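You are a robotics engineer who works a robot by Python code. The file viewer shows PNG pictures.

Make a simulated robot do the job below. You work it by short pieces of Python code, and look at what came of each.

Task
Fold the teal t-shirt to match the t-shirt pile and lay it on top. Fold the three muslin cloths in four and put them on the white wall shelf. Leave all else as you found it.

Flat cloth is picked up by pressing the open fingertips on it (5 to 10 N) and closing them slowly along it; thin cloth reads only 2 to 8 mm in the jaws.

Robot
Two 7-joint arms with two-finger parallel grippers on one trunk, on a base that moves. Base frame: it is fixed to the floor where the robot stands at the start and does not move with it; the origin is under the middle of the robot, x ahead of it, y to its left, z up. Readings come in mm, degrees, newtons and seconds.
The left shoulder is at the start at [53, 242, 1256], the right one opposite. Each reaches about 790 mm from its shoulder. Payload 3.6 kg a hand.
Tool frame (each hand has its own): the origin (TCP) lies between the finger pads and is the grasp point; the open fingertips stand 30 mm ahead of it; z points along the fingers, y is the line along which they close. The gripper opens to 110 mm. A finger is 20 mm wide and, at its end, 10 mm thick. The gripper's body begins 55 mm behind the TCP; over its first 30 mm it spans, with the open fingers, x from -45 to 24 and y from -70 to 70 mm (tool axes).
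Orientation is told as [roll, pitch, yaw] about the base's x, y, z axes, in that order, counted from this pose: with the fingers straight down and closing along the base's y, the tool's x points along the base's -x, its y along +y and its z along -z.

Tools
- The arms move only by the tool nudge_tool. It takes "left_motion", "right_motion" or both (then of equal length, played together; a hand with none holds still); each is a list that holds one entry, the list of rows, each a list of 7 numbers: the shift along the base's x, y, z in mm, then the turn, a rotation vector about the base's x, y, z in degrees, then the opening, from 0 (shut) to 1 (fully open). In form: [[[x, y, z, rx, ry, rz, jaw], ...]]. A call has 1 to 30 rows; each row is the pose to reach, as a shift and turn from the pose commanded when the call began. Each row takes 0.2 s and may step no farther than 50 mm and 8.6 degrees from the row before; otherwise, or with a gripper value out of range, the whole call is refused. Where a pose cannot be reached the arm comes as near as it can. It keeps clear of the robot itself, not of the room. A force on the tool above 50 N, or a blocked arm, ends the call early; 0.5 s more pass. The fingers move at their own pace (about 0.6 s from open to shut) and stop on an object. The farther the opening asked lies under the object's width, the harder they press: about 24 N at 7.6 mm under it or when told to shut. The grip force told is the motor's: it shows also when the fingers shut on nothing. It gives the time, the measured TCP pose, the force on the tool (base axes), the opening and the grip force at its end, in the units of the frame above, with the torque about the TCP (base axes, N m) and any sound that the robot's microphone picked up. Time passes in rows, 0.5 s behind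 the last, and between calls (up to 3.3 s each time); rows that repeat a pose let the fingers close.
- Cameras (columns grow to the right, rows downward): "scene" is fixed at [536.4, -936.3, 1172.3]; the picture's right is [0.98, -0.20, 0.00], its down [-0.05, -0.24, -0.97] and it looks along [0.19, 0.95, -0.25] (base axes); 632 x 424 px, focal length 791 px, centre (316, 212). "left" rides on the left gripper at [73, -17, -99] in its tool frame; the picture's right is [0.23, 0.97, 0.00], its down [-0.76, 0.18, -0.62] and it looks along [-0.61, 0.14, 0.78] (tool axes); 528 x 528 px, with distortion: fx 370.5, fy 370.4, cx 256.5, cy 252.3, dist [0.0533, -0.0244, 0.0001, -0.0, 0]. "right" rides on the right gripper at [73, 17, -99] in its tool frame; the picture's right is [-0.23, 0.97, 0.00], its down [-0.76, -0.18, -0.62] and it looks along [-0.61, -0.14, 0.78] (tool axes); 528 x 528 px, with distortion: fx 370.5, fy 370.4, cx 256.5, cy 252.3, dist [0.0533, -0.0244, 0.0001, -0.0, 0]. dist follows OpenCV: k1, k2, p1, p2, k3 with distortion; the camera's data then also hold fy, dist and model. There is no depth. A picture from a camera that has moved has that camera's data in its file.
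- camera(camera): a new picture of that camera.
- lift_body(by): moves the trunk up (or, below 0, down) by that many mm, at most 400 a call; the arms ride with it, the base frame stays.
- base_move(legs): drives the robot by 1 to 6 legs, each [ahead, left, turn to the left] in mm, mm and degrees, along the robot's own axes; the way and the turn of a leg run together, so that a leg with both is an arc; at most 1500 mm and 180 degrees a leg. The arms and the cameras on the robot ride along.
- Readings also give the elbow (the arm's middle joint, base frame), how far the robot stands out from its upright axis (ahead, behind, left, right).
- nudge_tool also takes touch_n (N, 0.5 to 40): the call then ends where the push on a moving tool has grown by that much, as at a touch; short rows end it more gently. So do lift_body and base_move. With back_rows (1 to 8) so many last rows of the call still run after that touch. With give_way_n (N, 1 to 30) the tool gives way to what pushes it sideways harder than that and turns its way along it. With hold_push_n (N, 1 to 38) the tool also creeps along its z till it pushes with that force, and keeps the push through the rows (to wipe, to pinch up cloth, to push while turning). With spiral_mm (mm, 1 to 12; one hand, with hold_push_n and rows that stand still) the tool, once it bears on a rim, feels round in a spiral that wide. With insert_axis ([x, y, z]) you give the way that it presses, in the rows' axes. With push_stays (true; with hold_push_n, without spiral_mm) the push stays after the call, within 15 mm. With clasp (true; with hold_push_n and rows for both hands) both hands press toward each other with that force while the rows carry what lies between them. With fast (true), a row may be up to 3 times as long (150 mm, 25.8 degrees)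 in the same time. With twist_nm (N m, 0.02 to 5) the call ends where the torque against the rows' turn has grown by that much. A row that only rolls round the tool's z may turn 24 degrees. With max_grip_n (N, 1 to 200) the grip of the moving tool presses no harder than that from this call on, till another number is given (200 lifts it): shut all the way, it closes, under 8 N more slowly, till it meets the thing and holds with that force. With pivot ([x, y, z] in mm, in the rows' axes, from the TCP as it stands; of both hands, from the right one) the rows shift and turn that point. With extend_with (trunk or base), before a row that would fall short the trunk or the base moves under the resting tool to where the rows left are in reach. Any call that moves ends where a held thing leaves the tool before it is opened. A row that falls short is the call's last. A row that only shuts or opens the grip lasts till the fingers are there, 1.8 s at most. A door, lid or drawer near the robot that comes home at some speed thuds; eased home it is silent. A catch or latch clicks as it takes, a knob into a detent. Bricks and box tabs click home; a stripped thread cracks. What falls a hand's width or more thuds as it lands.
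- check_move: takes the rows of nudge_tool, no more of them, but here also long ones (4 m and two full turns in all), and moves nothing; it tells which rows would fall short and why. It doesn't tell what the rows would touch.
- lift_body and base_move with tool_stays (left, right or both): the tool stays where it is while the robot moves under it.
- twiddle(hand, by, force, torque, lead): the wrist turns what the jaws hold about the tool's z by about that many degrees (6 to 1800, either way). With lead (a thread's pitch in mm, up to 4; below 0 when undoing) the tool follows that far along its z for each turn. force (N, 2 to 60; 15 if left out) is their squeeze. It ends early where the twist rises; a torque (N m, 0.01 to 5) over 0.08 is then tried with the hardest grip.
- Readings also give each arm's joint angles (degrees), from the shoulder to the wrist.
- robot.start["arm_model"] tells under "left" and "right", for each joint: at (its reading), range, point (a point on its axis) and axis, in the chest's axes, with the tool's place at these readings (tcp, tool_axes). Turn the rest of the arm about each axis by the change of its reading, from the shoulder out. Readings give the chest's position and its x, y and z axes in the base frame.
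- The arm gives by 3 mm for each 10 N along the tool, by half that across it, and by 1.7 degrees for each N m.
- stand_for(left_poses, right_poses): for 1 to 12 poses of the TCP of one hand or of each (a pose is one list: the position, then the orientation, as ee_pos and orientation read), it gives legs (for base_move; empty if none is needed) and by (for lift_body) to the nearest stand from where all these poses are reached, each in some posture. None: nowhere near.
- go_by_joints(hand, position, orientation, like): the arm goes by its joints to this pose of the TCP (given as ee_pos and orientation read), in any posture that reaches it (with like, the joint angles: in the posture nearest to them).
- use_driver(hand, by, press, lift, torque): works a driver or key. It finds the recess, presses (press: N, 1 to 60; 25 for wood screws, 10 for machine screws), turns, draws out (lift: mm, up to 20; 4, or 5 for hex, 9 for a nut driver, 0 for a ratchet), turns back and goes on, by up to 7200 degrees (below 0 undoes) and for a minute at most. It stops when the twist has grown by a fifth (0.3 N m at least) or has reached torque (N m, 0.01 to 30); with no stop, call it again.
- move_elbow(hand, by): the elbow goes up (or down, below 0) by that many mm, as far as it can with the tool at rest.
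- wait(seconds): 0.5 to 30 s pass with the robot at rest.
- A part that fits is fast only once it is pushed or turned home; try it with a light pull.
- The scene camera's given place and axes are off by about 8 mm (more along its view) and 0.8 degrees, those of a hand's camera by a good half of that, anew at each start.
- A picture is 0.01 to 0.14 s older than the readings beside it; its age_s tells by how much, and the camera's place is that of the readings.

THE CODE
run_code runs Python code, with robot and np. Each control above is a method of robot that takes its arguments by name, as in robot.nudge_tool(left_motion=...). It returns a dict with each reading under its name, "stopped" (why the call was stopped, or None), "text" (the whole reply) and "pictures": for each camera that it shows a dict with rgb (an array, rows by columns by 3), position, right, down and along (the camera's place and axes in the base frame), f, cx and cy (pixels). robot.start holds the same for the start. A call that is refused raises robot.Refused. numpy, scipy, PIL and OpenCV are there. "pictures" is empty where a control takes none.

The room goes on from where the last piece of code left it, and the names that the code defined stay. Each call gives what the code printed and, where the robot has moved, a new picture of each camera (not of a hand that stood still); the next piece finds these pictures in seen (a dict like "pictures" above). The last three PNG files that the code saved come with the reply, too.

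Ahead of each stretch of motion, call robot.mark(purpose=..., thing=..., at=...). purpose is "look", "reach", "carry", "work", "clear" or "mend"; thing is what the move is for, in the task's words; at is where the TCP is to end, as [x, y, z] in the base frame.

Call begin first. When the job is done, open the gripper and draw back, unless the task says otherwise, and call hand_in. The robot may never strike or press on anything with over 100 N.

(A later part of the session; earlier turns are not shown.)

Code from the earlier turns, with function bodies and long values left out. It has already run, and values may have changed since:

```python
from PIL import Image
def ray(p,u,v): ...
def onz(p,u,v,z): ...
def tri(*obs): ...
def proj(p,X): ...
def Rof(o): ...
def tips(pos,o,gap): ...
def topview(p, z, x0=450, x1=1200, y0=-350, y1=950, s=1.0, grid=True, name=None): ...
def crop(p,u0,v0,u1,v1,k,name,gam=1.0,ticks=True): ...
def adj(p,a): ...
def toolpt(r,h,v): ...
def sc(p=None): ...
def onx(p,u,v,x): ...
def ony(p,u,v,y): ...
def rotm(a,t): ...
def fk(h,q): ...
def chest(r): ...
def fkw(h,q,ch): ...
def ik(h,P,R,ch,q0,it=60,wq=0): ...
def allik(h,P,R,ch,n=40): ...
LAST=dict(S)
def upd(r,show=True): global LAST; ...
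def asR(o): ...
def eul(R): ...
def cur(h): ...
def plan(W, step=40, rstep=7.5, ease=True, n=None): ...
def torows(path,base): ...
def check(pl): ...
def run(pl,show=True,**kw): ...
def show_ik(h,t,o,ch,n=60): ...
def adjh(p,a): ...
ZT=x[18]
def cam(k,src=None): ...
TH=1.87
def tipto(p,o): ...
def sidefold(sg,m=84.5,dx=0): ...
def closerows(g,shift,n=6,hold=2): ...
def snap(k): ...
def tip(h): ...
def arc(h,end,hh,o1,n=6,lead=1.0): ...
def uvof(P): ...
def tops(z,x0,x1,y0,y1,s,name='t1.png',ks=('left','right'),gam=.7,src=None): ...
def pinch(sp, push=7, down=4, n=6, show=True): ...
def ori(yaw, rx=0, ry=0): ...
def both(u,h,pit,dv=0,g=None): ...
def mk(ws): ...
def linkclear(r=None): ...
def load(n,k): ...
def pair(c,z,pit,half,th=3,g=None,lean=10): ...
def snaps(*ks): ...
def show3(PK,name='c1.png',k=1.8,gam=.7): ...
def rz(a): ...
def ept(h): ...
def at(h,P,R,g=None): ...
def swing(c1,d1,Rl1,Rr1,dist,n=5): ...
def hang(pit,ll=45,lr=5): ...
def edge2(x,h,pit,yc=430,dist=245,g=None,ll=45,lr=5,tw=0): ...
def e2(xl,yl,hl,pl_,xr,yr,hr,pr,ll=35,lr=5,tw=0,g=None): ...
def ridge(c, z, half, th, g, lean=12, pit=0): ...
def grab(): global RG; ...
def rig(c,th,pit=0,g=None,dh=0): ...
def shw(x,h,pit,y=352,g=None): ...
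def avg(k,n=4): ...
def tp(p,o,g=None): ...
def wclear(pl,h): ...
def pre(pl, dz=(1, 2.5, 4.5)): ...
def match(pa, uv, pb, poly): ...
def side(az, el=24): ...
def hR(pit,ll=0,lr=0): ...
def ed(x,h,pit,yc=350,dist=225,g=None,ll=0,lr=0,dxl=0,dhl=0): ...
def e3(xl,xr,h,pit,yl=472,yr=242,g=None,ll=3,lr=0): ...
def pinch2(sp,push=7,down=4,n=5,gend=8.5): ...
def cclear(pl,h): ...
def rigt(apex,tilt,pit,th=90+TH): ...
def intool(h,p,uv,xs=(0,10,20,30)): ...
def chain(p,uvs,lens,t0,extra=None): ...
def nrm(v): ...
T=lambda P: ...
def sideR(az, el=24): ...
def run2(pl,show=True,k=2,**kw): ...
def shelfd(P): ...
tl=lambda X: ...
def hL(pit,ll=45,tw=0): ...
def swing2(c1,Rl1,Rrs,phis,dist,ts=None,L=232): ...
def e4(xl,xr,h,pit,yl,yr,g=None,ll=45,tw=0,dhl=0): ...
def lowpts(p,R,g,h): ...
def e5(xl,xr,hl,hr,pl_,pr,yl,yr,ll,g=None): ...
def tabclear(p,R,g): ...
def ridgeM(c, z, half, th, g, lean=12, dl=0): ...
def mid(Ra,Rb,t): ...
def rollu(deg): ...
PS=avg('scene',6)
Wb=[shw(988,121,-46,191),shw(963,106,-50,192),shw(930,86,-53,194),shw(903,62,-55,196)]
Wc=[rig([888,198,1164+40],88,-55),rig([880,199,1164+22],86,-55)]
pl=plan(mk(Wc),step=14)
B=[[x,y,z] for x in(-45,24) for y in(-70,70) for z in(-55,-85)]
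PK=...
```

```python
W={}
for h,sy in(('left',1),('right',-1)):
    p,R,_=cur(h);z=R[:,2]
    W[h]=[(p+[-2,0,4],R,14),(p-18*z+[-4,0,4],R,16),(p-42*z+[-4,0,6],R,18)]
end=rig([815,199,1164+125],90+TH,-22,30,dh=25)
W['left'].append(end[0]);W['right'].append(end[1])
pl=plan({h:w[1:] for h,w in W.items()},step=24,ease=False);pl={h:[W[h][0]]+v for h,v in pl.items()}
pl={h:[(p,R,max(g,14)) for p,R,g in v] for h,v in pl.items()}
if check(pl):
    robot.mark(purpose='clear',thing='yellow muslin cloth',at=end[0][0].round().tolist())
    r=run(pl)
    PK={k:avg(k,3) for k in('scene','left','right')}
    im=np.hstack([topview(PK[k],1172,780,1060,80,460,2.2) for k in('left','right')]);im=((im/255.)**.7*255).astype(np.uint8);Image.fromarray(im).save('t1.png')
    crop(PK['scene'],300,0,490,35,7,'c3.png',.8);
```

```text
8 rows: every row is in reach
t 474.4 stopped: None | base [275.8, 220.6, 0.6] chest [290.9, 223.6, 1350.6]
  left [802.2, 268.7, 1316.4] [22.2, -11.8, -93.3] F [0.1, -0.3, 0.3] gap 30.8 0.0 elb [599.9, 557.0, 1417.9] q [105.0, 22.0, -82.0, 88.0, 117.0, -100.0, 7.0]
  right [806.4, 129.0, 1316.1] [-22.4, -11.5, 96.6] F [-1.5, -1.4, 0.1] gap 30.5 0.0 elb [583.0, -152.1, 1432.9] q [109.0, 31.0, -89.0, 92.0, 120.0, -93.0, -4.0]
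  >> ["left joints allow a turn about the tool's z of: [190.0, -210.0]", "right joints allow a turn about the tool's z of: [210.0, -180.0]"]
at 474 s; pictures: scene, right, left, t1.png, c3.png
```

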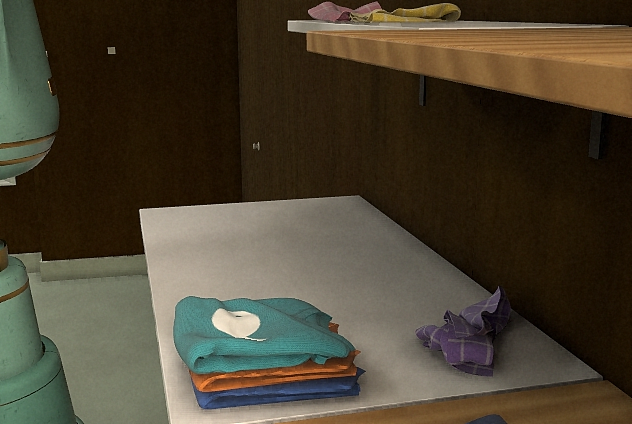

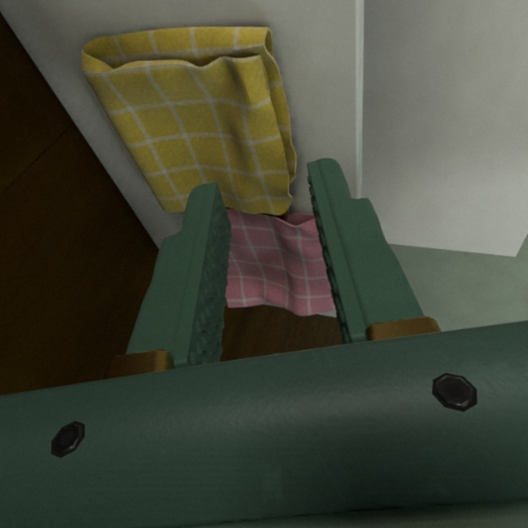

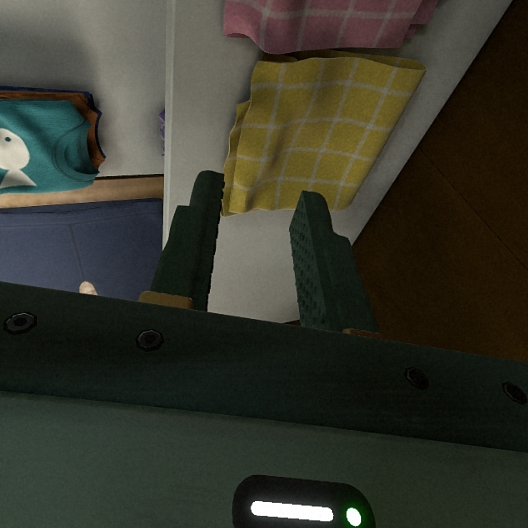

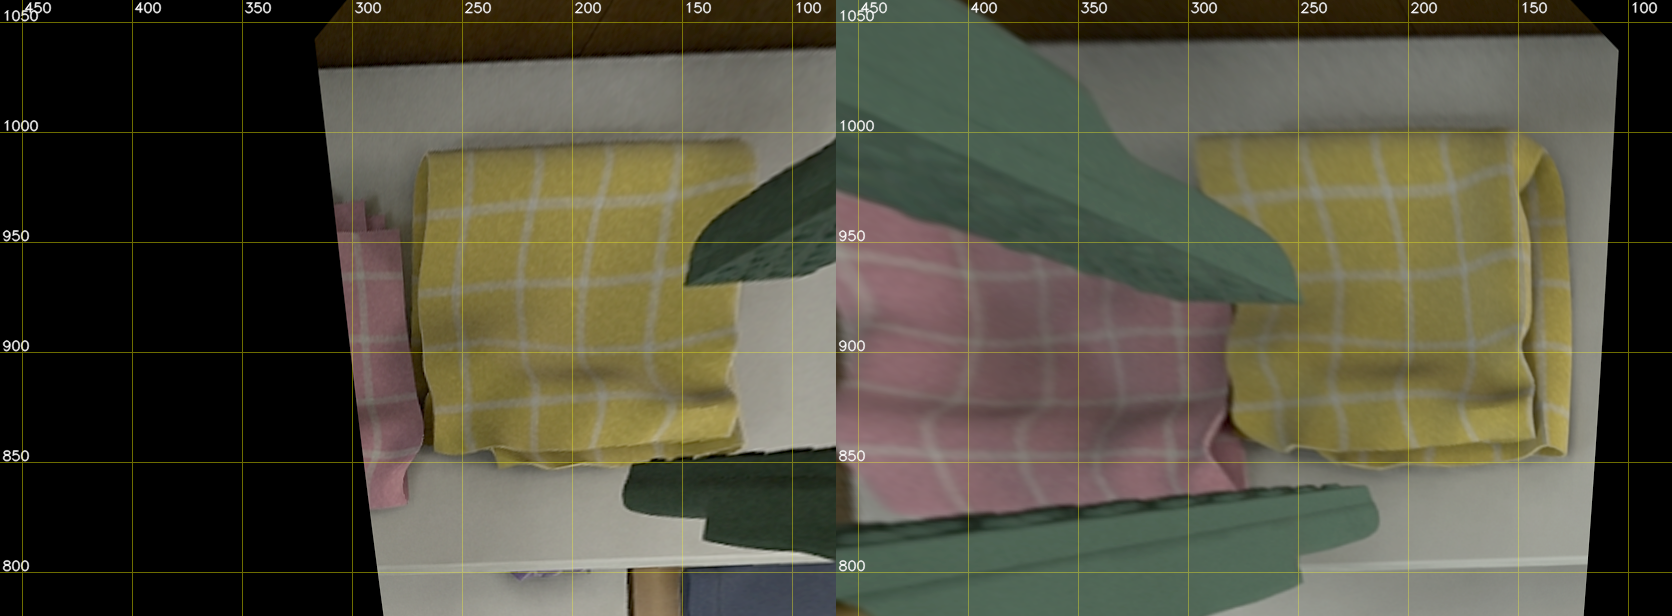

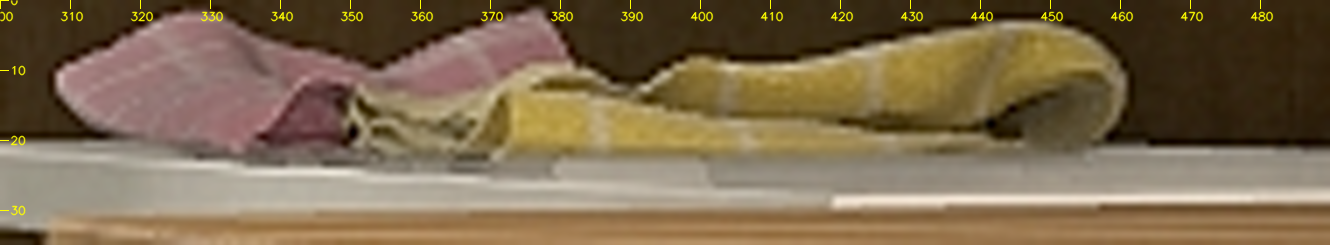

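```python
W={'right':[tp([740,70,1290],ori(88,0,-22),34),tp([690,-10,1255],ori(85,0,-22),36)],
   'left':[tp([730,340,1290],mid(cur('left')[1],side(125,35),.45),34),tp([640,400,1255],side(125,35),36)]}
pl=plan(W,step=40)
print(wclear(pl,'right'),cclear(pl,'right'))
if check(pl):
    robot.mark(purpose='reach',thing='purple muslin cloth',at=[680,-10,995])
    r=run(pl);print(linkclear())
    for h in('left','right'):
        p,R,pts=fkw(h,LAST[h+'_joint angles'],chest(LAST));print(h,pts.round().tolist())
```

```text
273.0 198.0
9 rows: every row is in reach
t 476.8 stopped: None | base [275.8, 220.6, 0.6] chest [290.8, 223.5, 1350.6]
  left [626.0, 419.8, 1272.0] [0.2, -55.0, -55.0] F [0.9, -0.6, 1.2] gap 36.8 0.0 elb [359.0, 774.0, 1348.8] q [80.0, 85.0, -69.0, 144.0, 104.0, -48.0, 17.0]
  right [678.8, -10.0, 1282.1] [-22.2, -1.6, 85.4] F [-1.1, -1.5, 0.3] gap 36.5 0.1 elb [481.0, -268.9, 1433.0] q [120.0, 59.0, -99.0, 129.0, 122.0, -103.0, 17.0]
  >> ["left joints allow a turn about the tool's z of: [190.0, -150.0]", "right joints allow a turn about the tool's z of: [170.0, -220.0]"]
{'left': 185, 'right': 171}
left [[309.0, 397.0, 1350.0], [308.0, 465.0, 1350.0], [315.0, 559.0, 1348.0], [359.0, 774.0, 1349.0], [432.0, 712.0, 1361.0], [535.0, 547.0, 1381.0], [561.0, 510.0, 1349.0]]
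right [[311.0, 50.0, 1350.0], [312.0, -18.0, 1350.0], [355.0, -98.0, 1372.0], [481.0, -269.0, 1433.0], [538.0, -193.0, 1448.0], [606.0, -9.0, 1458.0], [627.0, -9.0, 1407.0]]
at 477 s; pictures: scene, right, left
```

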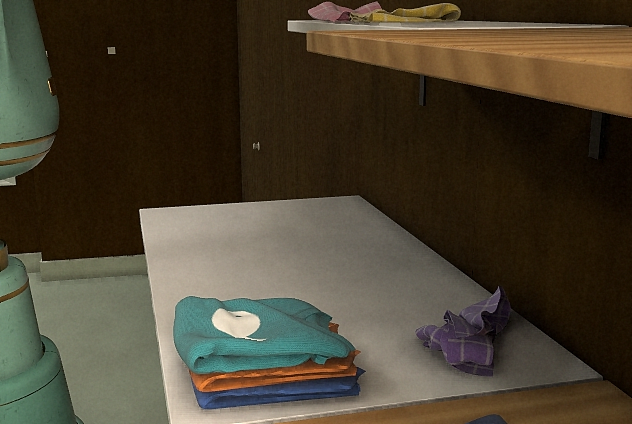

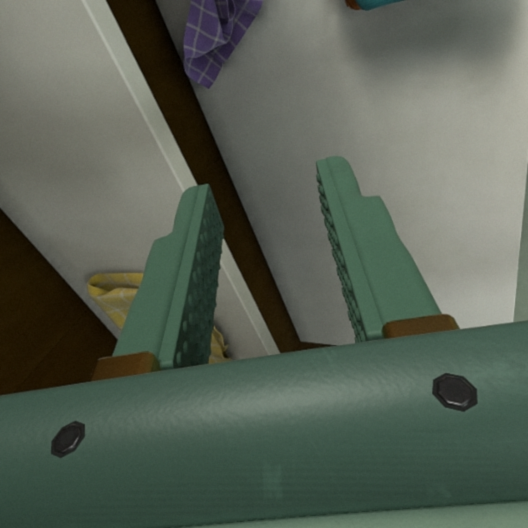

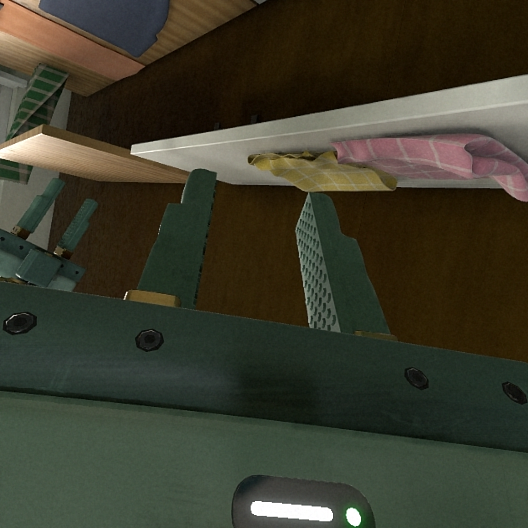

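```python
r=upd(robot.lift_body(by=-295));print(linkclear(),tip('left'),tip('right'))
PK={k:avg(k,4) for k in('scene','left','right')}
crop(PK['scene'],400,275,530,385,8,'c3.png',.65)
for k in('left','right'): print(k,proj(PK[k],[[950,-50,780],[926,-147,763],[1000,50,763]]).round())
```

```text
t 480.9 stopped: None | base [275.8, 220.6, 0.6] chest [380.4, 224.3, 1055.9]
  left [684.8, 420.0, 897.0] [-16.5, -45.6, -41.9] F [0.8, -1.1, 1.2] gap 36.8 0.1 elb [445.0, 774.9, 1031.9] q [70.0, 85.0, -59.0, 144.0, 104.0, -49.0, 18.0]
  right [684.9, -10.3, 982.2] [-21.1, -1.6, 85.2] F [-0.7, -1.4, 0.1] gap 36.5 0.0 elb [548.9, -287.1, 1110.0] q [128.0, 65.0, -84.0, 144.0, 133.0, -115.0, 33.0]
  >> ['the left hand was carried 59.0 mm aside']
{'left': 178, 'right': 60} [694.40648922 399.9331521  876.87446944] [695.72742067 -10.42496574 954.22230629]
left [[202. 197.]
 [167. 181.]
 [261. 204.]]
right [[ 69.  68.]
 [ 26. -81.]
 [104. 162.]]
at 481 s; pictures: scene, right, left, c3.png
```

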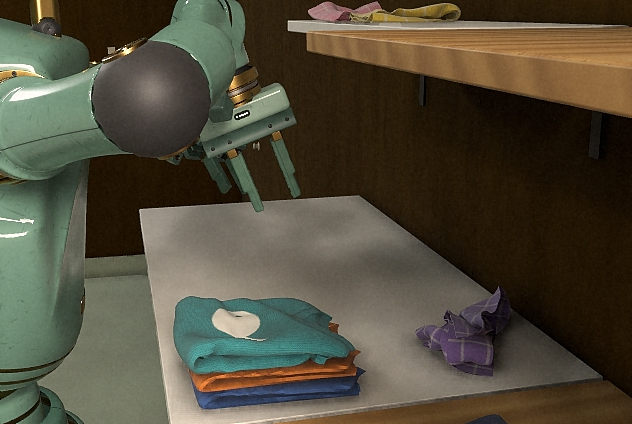

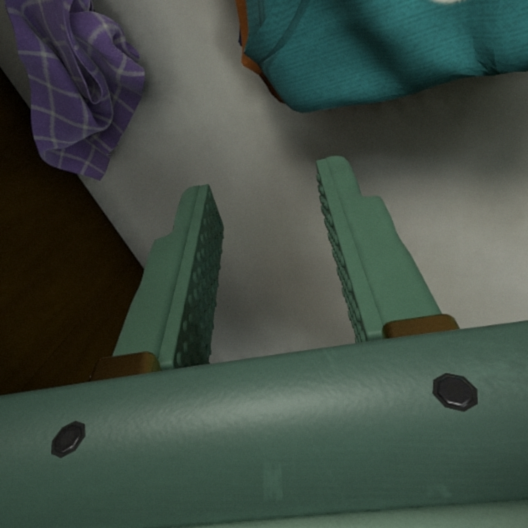

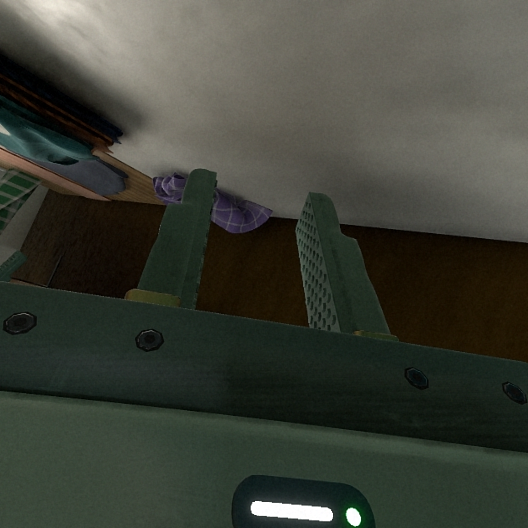

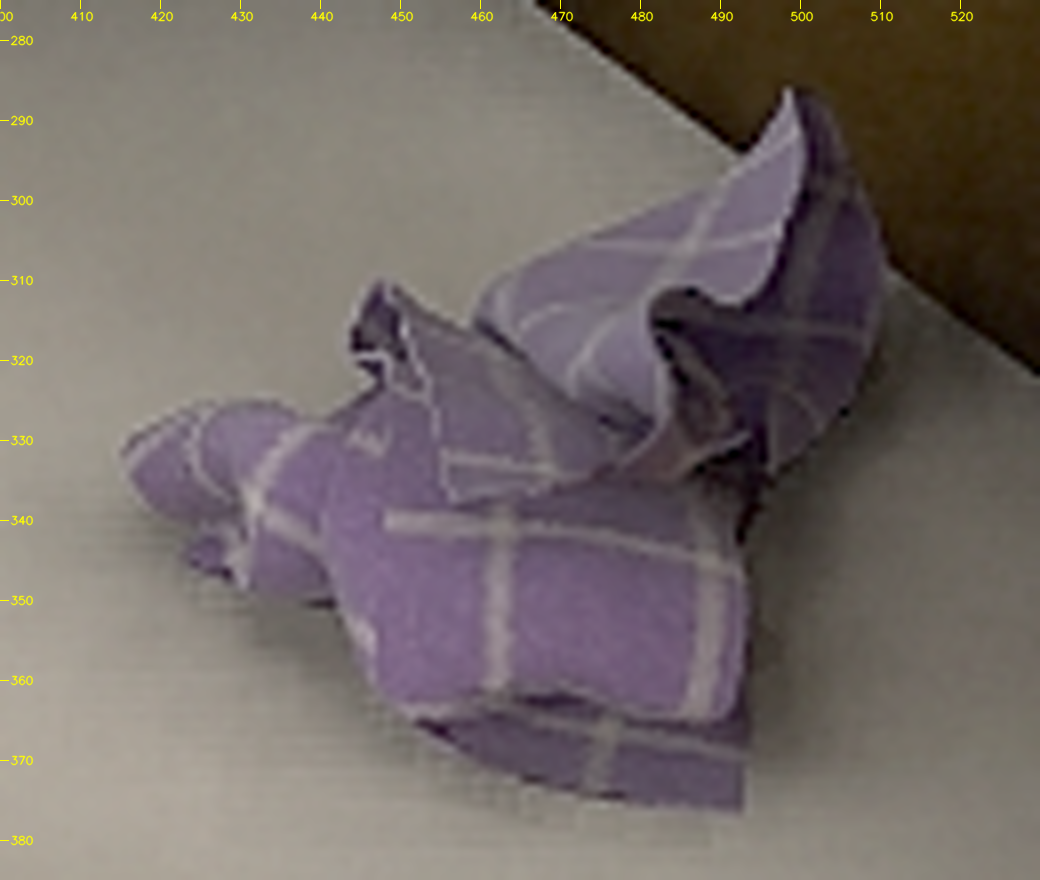

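```python
crop(PK['right'],0,0,170,200,5.5,'c1.png',.5);crop(PK['left'],140,155,290,245,7,'c2.png',.55)
im=topview(PK['right'],ZT+3,840,1060,-140,100,4);im=((im/255.)**.55*255).astype(np.uint8);Image.fromarray(im).save('t1.png')
```

```text
at 481 s; pictures: c1.png, c2.png, t1.png
```

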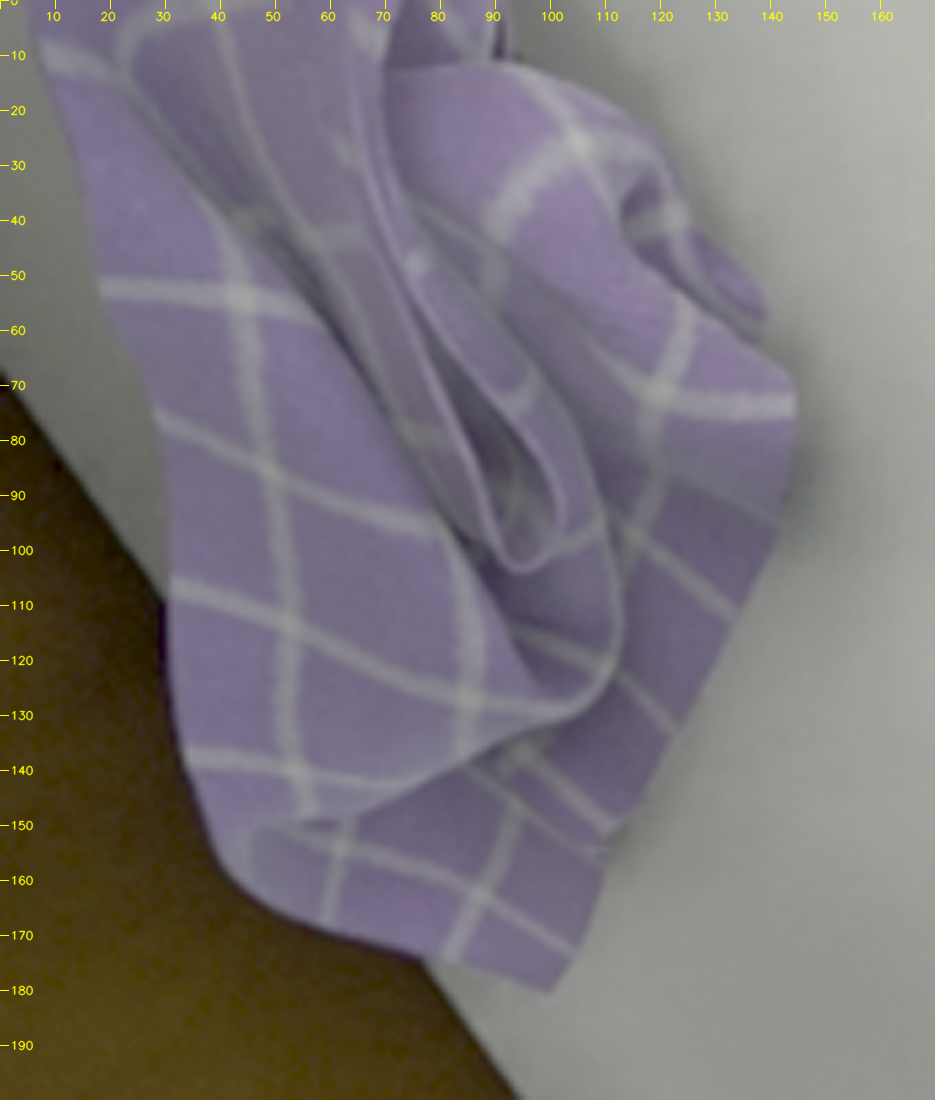

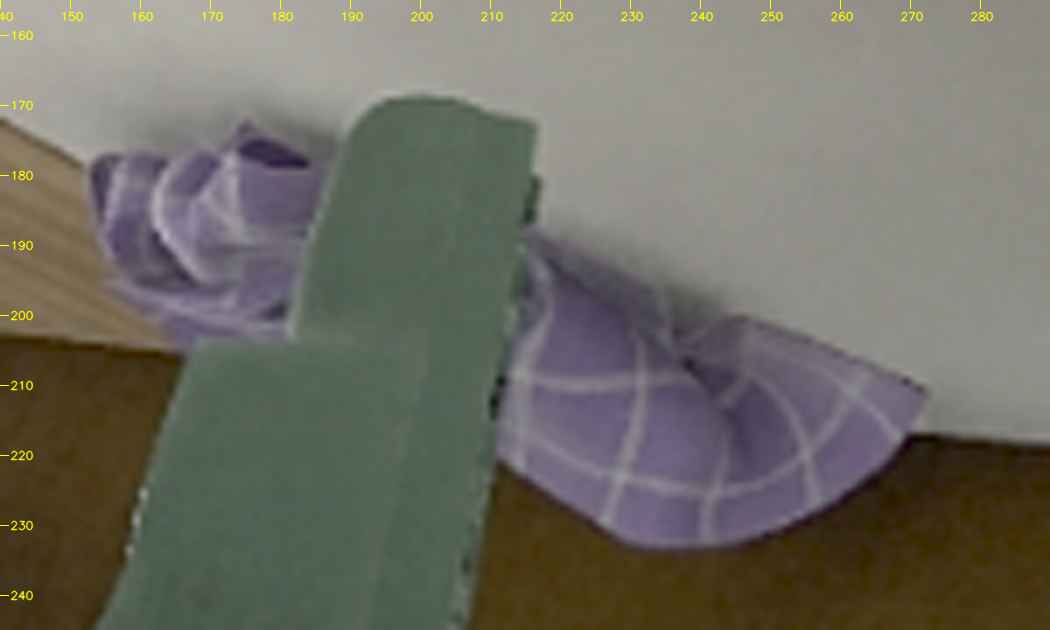

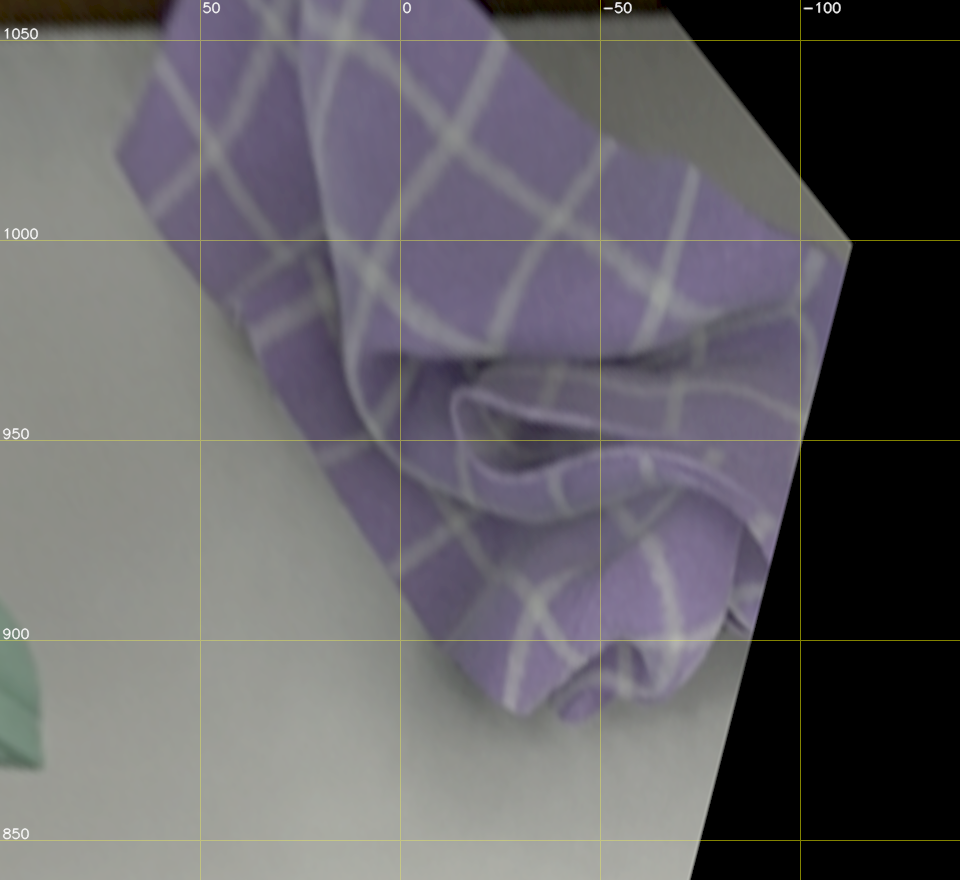

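```python
L_,R_,S_=PK['left'],PK['right'],PK['scene']
print('corner',tri((L_,272.5,211.3),(R_,100.3,180.3)))
print('edge1 line1',tri((L_,263,206.5),(R_,104.5,172.5)),'line2',tri((L_,247,200.5),(R_,109.5,156.5)))
print('edge2 line1',tri((L_,269,218),(R_,82,174.5)),'line2',tri((L_,256,228),(R_,59.5,169)),'line3',tri((L_,241,233),(R_,40,157)),'line4',tri((L_,227,230.5),(R_,33.5,138)))
print('scene corner',onz(S_,493,376.5,ZT+1).round(),onz(S_,452,365,ZT+1).round(),onz(S_,493.5,362,ZT+1).round())
print('top corner',ray(S_,456,337.5))
for z in(790,800,810,820): print(z,onz(S_,456,337.5,z).round(),proj(R_,onz(S_,456,337.5,z)).round(),proj(L_,onz(S_,456,337.5,z)).round())
```

```text
corner (array([1013.9,   68.6,  769.7]), [0.7, 0.7])
edge1 line1 (array([999. ,  59.2, 769.1]), [1.4, 1.4]) line2 (array([976.8,  41.1, 769.2]), [1.1, 1.1])
edge2 line1 (array([1025.1,   54.2,  778.6]), [0.7, 0.7]) line2 (array([1022.7,   34.3,  800.5]), [0.6, 0.6]) line3 (array([1013.7,   11.7,  816.7]), [0.7, 0.7]) line4 (array([998. ,  -8.6, 820.4]), [0.4, 0.4])
scene corner [ 926. -147.  764.] [ 891. -107.  764.] [ 943. -111.  764.]
top corner (array([ 541.57289801, -932.73425147, 1181.80920542]), array([ 0.36165203,  0.84586009, -0.39208227]))
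790 [903. -87. 790.] [[70.  8.]] [[168. 190.]]
800 [ 894. -109.  800.] [[ 50. -27.]] [[155. 192.]]
810 [ 885. -131.  810.] [[ 27. -68.]] [[143. 194.]]
820 [ 875. -152.  820.] [[  -1. -117.]] [[131. 196.]]
at 481 s; pictures: none, as the robot has not moved
```

```python
W={'right':[tp([748,-45,885],ori(80,0,-31),36),tp([808,-100,850],ori(72,0,-30),36)]}
pl=plan(W,step=30);print(wclear(pl,'right'),cclear(pl,'right'),[np.round(lowpts(p,R,g,'right')) for p,R,g in pl['right'][-3:]])
if check(pl):
    robot.mark(purpose='reach',thing='purple muslin cloth',at=[912,-132,797])
    r=run(pl);print(linkclear())
    p,R,pts=fkw('right',LAST['right_joint angles'],chest(LAST));print(pts.round().tolist())
    PK={k:avg(k,4) for k in('scene','left','right')}
    im=topview(PK['right'],ZT+3,840,1060,-200,100,3.2);im=((im/255.)**.55*255).astype(np.uint8);Image.fromarray(im).save('t1.png')
```

```text
66.0 111.0 [array([896., 845.]), array([889., 838.]), array([887., 835.])]
8 rows: right hand would fall short: row 1, 2, 3, 4 (row 1: joint 4 at its end (1 is at the shoulder); short by 8.0 mm and 1.0 degrees; another posture of the arm reaches the last pose; with extend_with the robot looks for a place from which the rows are in reach)
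at 481 s; pictures: scene
```

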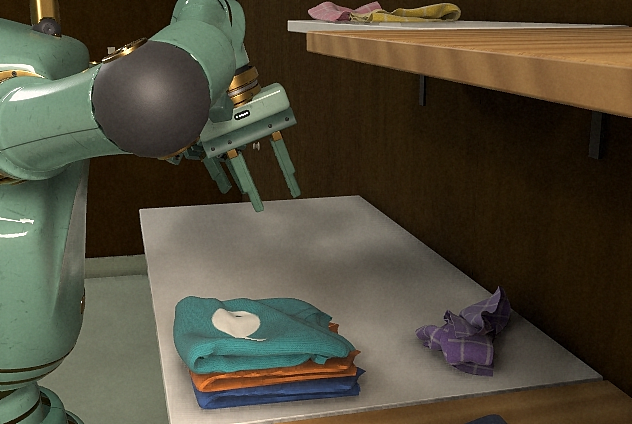

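```python
W={'right':[tp([765,-40,905],ori(80,0,-24),36),tp([830,-100,848],ori(72,0,-26),36)]}
pl=plan(W,step=30);print(wclear(pl,'right'),cclear(pl,'right'),[np.round(lowpts(p,R,g,'right')) for p,R,g in pl['right'][-3:]])
if check(pl):
    robot.mark(purpose='reach',thing='purple muslin cloth',at=[912,-132,797])
    r=run(pl);print(linkclear())
    p,R,pts=fkw('right',LAST['right_joint angles'],chest(LAST));print(pts.round().tolist())
    PK={k:avg(k,4) for k in('scene','left','right')}
    im=topview(PK['right'],ZT+3,840,1060,-200,100,3.2);im=((im/255.)**.55*255).astype(np.uint8);Image.fromarray(im).save('t1.png')
```

```text
59.0 105.0 [array([913., 855.]), array([899., 842.]), array([892., 835.])]
8 rows: every row is in reach
t 483.0 stopped: None | base [275.8, 220.6, 0.6] chest [380.0, 224.2, 1056.3]
  left [684.7, 420.1, 896.9] [-16.5, -45.6, -41.9] F [1.0, -0.7, 1.3] gap 36.8 0.0 elb [445.0, 774.9, 1031.9] q [70.0, 85.0, -59.0, 144.0, 104.0, -49.0, 18.0]
  right [817.4, -100.0, 874.0] [-24.6, -7.5, 73.8] F [-1.2, -1.3, 0.3] gap 36.5 0.1 elb [528.8, -302.9, 1039.9] q [100.0, 71.0, -84.0, 122.0, 95.0, -90.0, 7.0]
  >> ["right joints allow a turn about the tool's z of: [160.0, -180.0]"]
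{'left': 177, 'right': 46}
[[400.0, 51.0, 1051.0], [400.0, -17.0, 1051.0], [431.0, -106.0, 1048.0], [529.0, -303.0, 1040.0], [610.0, -250.0, 1041.0], [735.0, -99.0, 1046.0], [758.0, -100.0, 996.0]]
at 483 s; pictures: scene, right, t1.png
```

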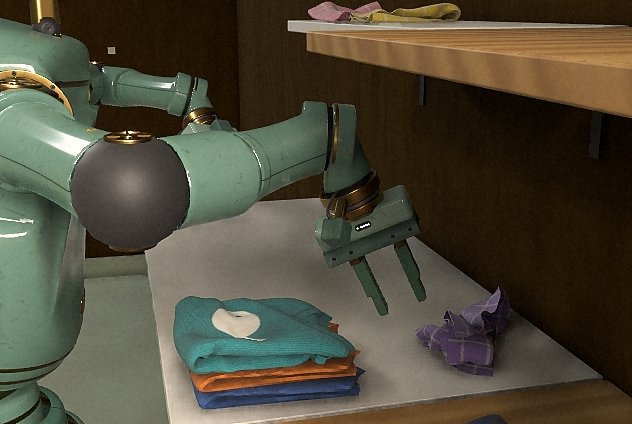

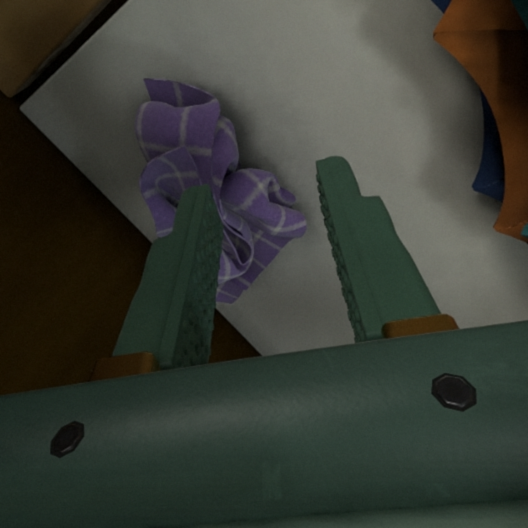

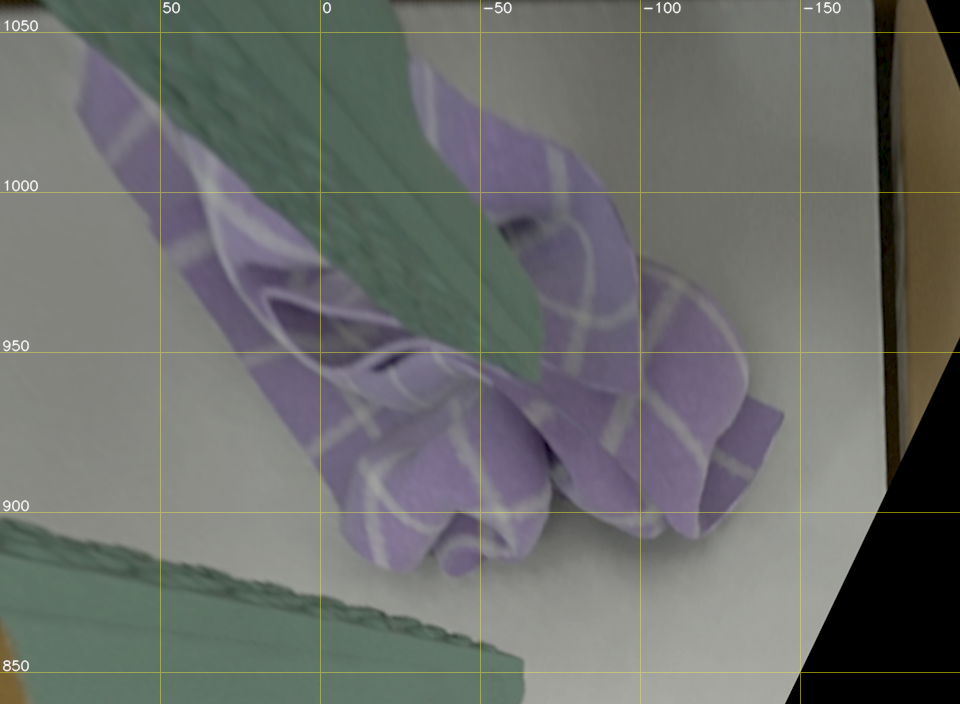

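```python
crop(PK['right'],120,60,260,220,7,'c1.png',.5)
R2_=PK['right'];S_=PK['scene']
print('corner',tri((R2_,144.5,78.5),(S_,493,376.5)),'line',tri((R2_,176,82),(S_,475,374)))
print('bulge',tri((R2_,141,105),(S_,491,364)),tri((R2_,187,107),(S_,462.5,362)),tri((R2_,217,98),(S_,449,362)))
print('top corner',tri((R2_,183,146),(S_,456,337.5)))
```

```text
corner (array([ 928.4, -145. ,  764.4]), [2.2, 2.2]) line (array([ 909.8, -135.2,  764.4]), [1.7, 1.7])
bulge (array([ 929.7, -136.1,  776.8]), [3.0, 3.0]) (array([ 899.3, -124.1,  777.1]), [3.3, 3.3]) (array([ 882.1, -120.6,  775.4]), [1.1, 1.1])
top corner (array([ 892.8, -114.3,  804.1]), [2.1, 2.1])
at 483 s; pictures: c1.png
```

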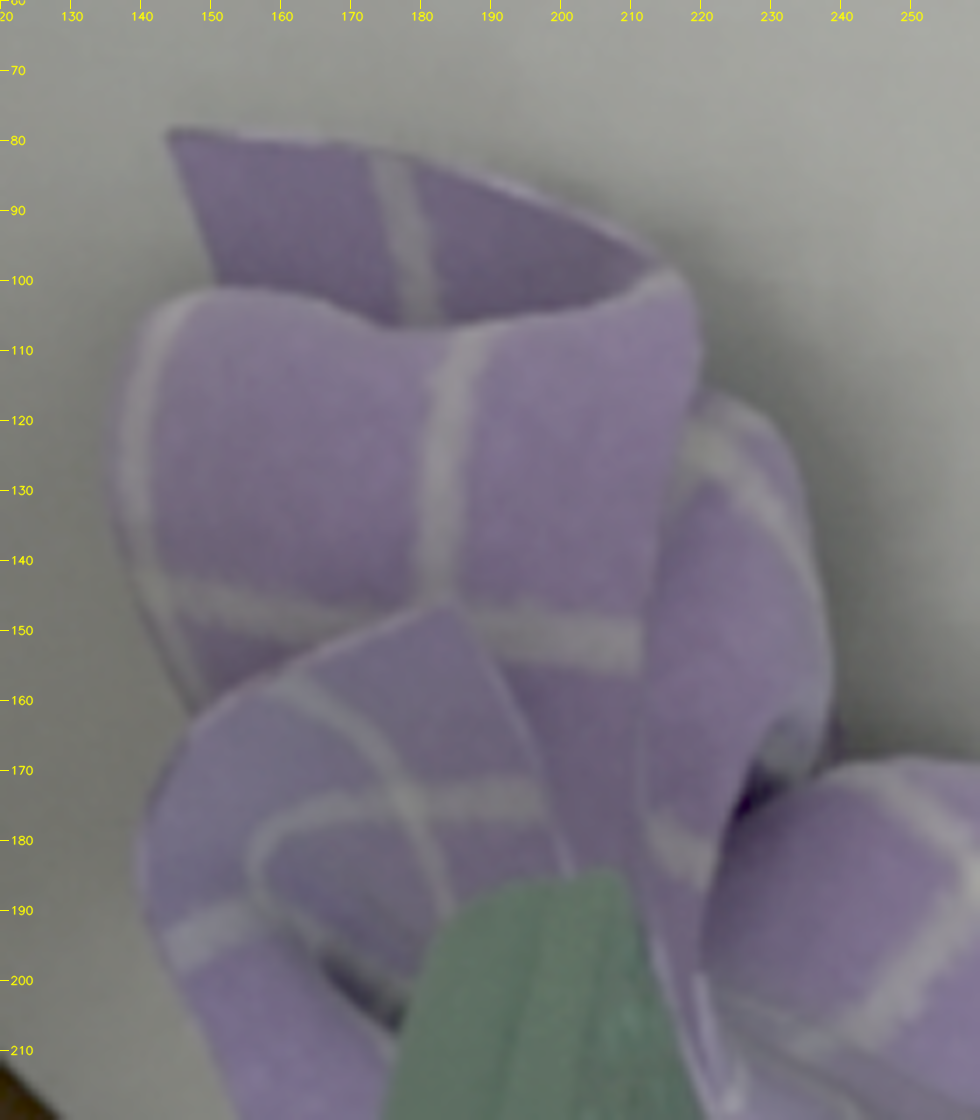

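```python
PS=avg('scene',8);crop(PS,435,305,500,360,15,'c3.png',.55);crop(R2_,135,130,225,210,11,'c1.png',.5)
print('T',tri((R2_,183,146),(PS,456,337.5)))
print('a1',tri((R2_,160,156),(PS,469,335.5)))
print('b1',tri((R2_,197.5,175),(PS,455.5,332.3)))
print('x11',tri((R2_,177.5,174.5),(PS,467.5,333.3)))
print('roll cross',tri((R2_,182,148),(PS,463,340.5)),'roll edge',tri((R2_,211.5,152.5),(PS,448.5,340)),'roll cross2',tri((R2_,141,143),(PS,488,346)))
```

```text
T (array([ 892.8, -114.3,  804.1]), [2.1, 2.1])
a1 (array([ 909.3, -114.9,  806. ]), [2.8, 2.8])
b1 (array([899.6, -95.9, 802.3]), [2.0, 2.0])
x11 (array([913.7, -99.6, 801.6]), [2.2, 2.2])
roll cross (array([ 903. , -110.9,  797.3]), [1.5, 1.5]) roll edge (array([ 888.1, -102.2,  795.6]), [1.4, 1.4]) roll cross2 (array([ 931.3, -121.5,  793.3]), [2.9, 2.9])
at 483 s; pictures: c3.png, c1.png
```

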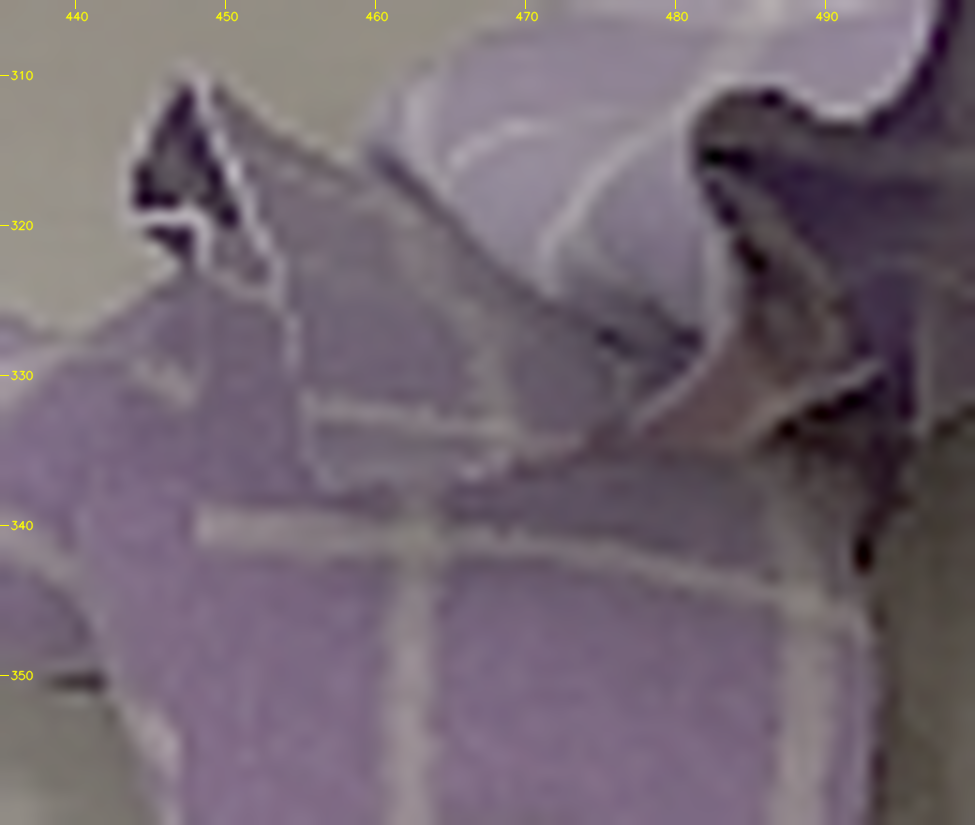

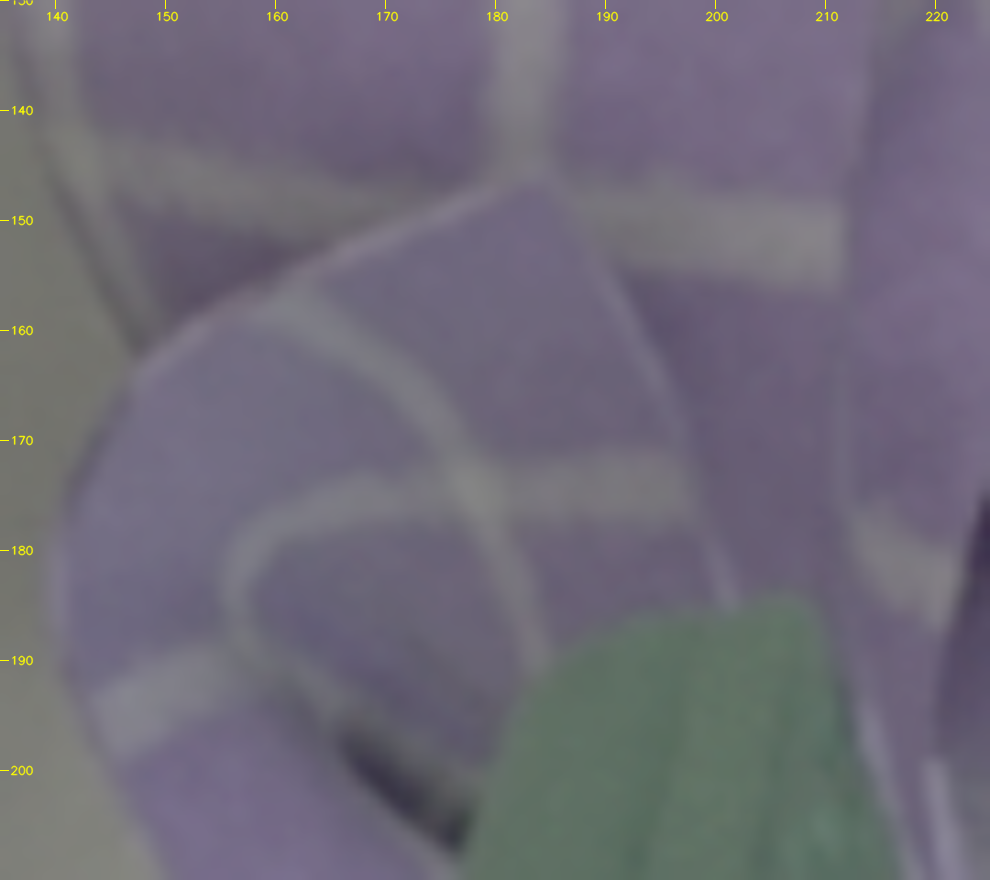

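```python
def piled(P):
    lo=np.array([560,-165,700]);hi=np.array([782,15,828]);return np.linalg.norm(np.maximum(np.maximum(lo-P,P-hi),0),axis=1)
BB=np.array([[x,y,z] for x in(-45,-10,24) for y in np.linspace(-70,70,8) for z in(-55,-70,-85,-105)])
T=np.array([893,-114,804.])
for az in(15,25,35):
  for pit in(-50,-55,-60):
    R=rz(az)@ori(90,0,pit);up=-R[:,1] if R[2,1]<0 else R[:,1]
    o=[]
    for dep in(-25,20):
        p=tipto(T+9.5*up+dep*R[:,2],R);Wd=p+BB@R.T;o.append((piled(Wd).min().round(),Wd[:,2].min().round()))
    print(az,pit,[tuple(map(float,a)) for a in o])
print([onz(PS,u,v,z).round().tolist() for (u,v,z) in((355,350,795),(360,368,785),(362,372,778),(330,315,815))])
```

```text
15 -50 [(0.0, 828.0), (0.0, 799.0)]
15 -55 [(0.0, 818.0), (0.0, 792.0)]
15 -60 [(0.0, 807.0), (0.0, 784.0)]
25 -50 [(0.0, 828.0), (0.0, 799.0)]
25 -55 [(0.0, 818.0), (0.0, 792.0)]
25 -60 [(0.0, 807.0), (0.0, 784.0)]
35 -50 [(0.0, 828.0), (0.0, 799.0)]
35 -55 [(0.0, 818.0), (0.0, 792.0)]
35 -60 [(0.0, 807.0), (0.0, 784.0)]
[[769.0, -106.0, 795.0], [768.0, -134.0, 785.0], [771.0, -130.0, 778.0], [755.0, -42.0, 815.0]]
at 483 s; pictures: none, as the robot has not moved
```

```python
crop(PS,270,300,380,400,8,'c3.png',.8);crop(R2_,400,0,528,260,3.5,'c1.png',.6)
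for az in(25,35,45):
  for pit in(-50,-55):
    R=rz(az)@ori(90,0,pit);up=-R[:,1] if R[2,1]<0 else R[:,1]
    for dep in(-25,20):
        p=tipto(T+9.5*up+dep*R[:,2],R);C=np.array([[x,y,z] for x in(-45,24) for y in(70,) for z in(-55,-85)])*[1,-np.sign(R[2,1]),1]
        print(az,pit,dep,(p+C@R.T).round().tolist())
```

```text
25 -50 -25 [[762.0, -125.0, 828.0], [742.0, -135.0, 848.0], [792.0, -188.0, 828.0], [771.0, -198.0, 848.0]]
25 -50 20 [[794.0, -111.0, 799.0], [773.0, -120.0, 819.0], [823.0, -173.0, 799.0], [802.0, -183.0, 819.0]]
25 -55 -25 [[761.0, -126.0, 818.0], [739.0, -136.0, 835.0], [790.0, -188.0, 818.0], [768.0, -199.0, 835.0]]
25 -55 20 [[794.0, -110.0, 792.0], [772.0, -121.0, 809.0], [823.0, -173.0, 792.0], [801.0, -183.0, 809.0]]
35 -50 -25 [[766.0, -148.0, 828.0], [747.0, -161.0, 848.0], [806.0, -204.0, 828.0], [787.0, -217.0, 848.0]]
35 -50 20 [[795.0, -128.0, 799.0], [776.0, -141.0, 819.0], [834.0, -185.0, 799.0], [815.0, -198.0, 819.0]]
35 -55 -25 [[765.0, -149.0, 818.0], [745.0, -163.0, 835.0], [805.0, -205.0, 818.0], [784.0, -219.0, 835.0]]
35 -55 20 [[795.0, -128.0, 792.0], [775.0, -142.0, 809.0], [835.0, -184.0, 792.0], [815.0, -198.0, 809.0]]
45 -50 -25 [[774.0, -169.0, 828.0], [758.0, -186.0, 848.0], [823.0, -218.0, 828.0], [807.0, -234.0, 848.0]]
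45 -50 20 [[798.0, -145.0, 799.0], [782.0, -161.0, 819.0], [847.0, -194.0, 799.0], [831.0, -210.0, 819.0]]
45 -55 -25 [[773.0, -170.0, 818.0], [756.0, -188.0, 835.0], [822.0, -219.0, 818.0], [804.0, -237.0, 835.0]]
45 -55 20 [[799.0, -144.0, 792.0], [782.0, -162.0, 809.0], [848.0, -193.0, 792.0], [830.0, -211.0, 809.0]]
at 483 s; pictures: c3.png, c1.png
```

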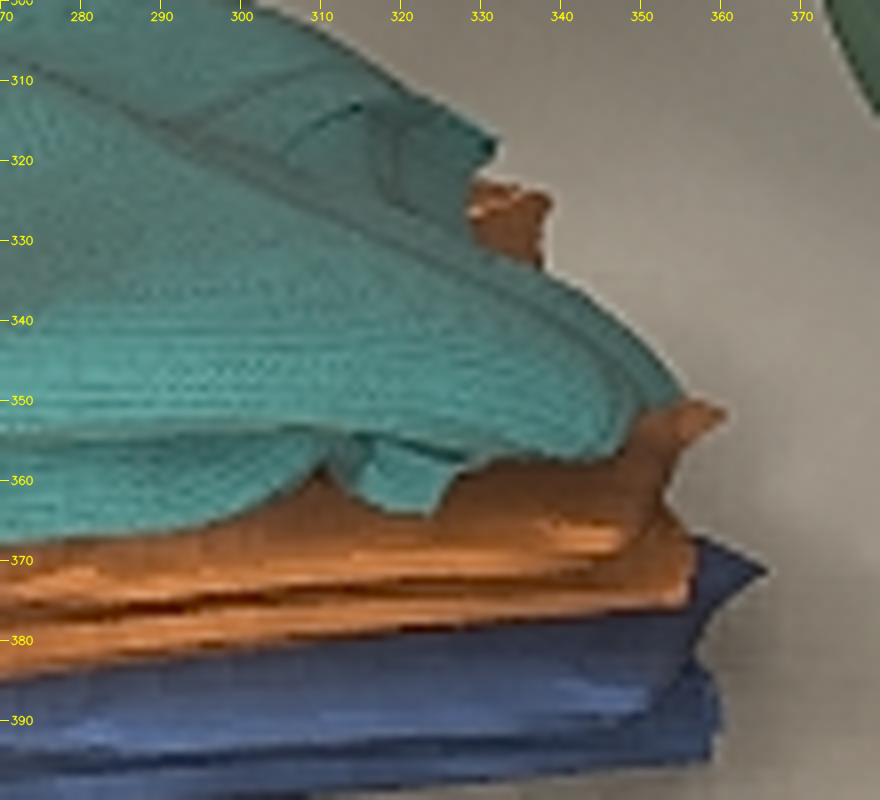

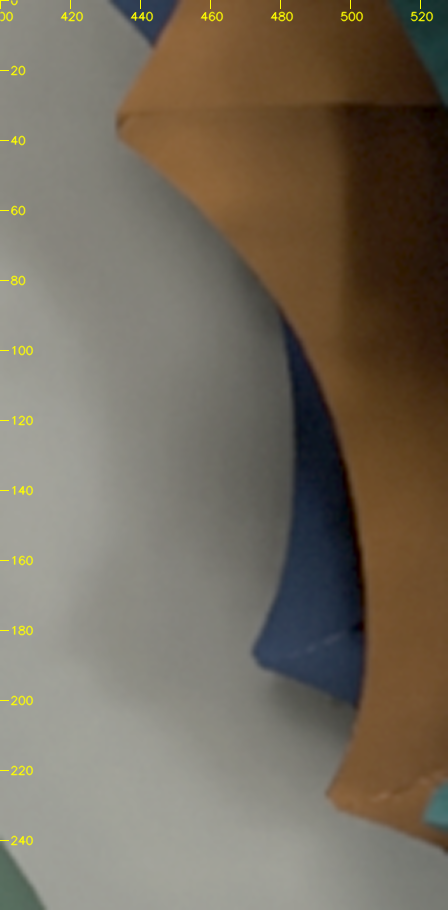

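```python
print(tri((PS,361,351.5),(R2_,433,35)))
def piled(P):
    top=np.interp(P[:,0],[700,770],[832,802]);return np.hypot(np.hypot(np.maximum(P[:,0]-775,0),np.maximum(np.maximum(-160-P[:,1],P[:,1]-15),0)),np.maximum(P[:,2]-top,0))
RT=rz(32)@ori(90,0,-52);upT=-RT[:,1] if RT[2,1]<0 else RT[:,1]
W={'right':[tp([862,-113,846],mid(cur('right')[1],RT,.6),28),tp(T+9.5*upT-27*RT[:,2],RT,24)]}
pl=plan(W,step=20);print(wclear(pl,'right'),cclear(pl,'right'),[piled(p+BB@R.T).min().round() for p,R,g in pl['right']])
if check(pl):
    r=run(pl);print(linkclear())
    PK={k:avg(k,4) for k in('scene','right')}
    crop(PK['right'],150,60,370,280,4.5,'c1.png',.5);crop(PK['scene'],400,295,510,380,9,'c3.png',.55);print(proj(PK['right'],[T,[909.3,-114.9,806],[899.6,-95.9,802.3]]).round())
```

```text
(array([ 775.7, -113.2,  795.6]), [0.9, 0.9])
60.0 164.0 [np.float64(69.0), np.float64(66.0), np.float64(62.0), np.float64(58.0), np.float64(55.0), np.float64(48.0), np.float64(36.0), np.float64(25.0), np.float64(20.0)]
9 rows: every row is in reach
t 485.2 stopped: None | base [275.8, 220.6, 0.6] chest [379.5, 224.1, 1056.6]
  left [684.6, 420.2, 896.9] [-16.5, -45.6, -41.9] F [0.8, -0.6, 1.3] gap 36.8 0.0 elb [445.0, 774.9, 1031.9] q [70.0, 85.0, -59.0, 144.0, 104.0, -49.0, 18.0]
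  right [859.5, -134.0, 846.6] [-52.1, 0.0, 122.1] F [-1.9, -1.6, 0.1] gap 23.5 0.1 elb [471.1, -321.9, 1027.0] q [85.0, 82.0, -82.0, 109.0, 97.0, -30.0, -91.0]
  >> ["right joints allow a turn about the tool's z of: [260.0, -80.0]"]
{'left': 177, 'right': 107}
[[285. 158.]
 [258. 132.]
 [271. 172.]]
at 485 s; pictures: scene, right, c1.png, c3.png
```

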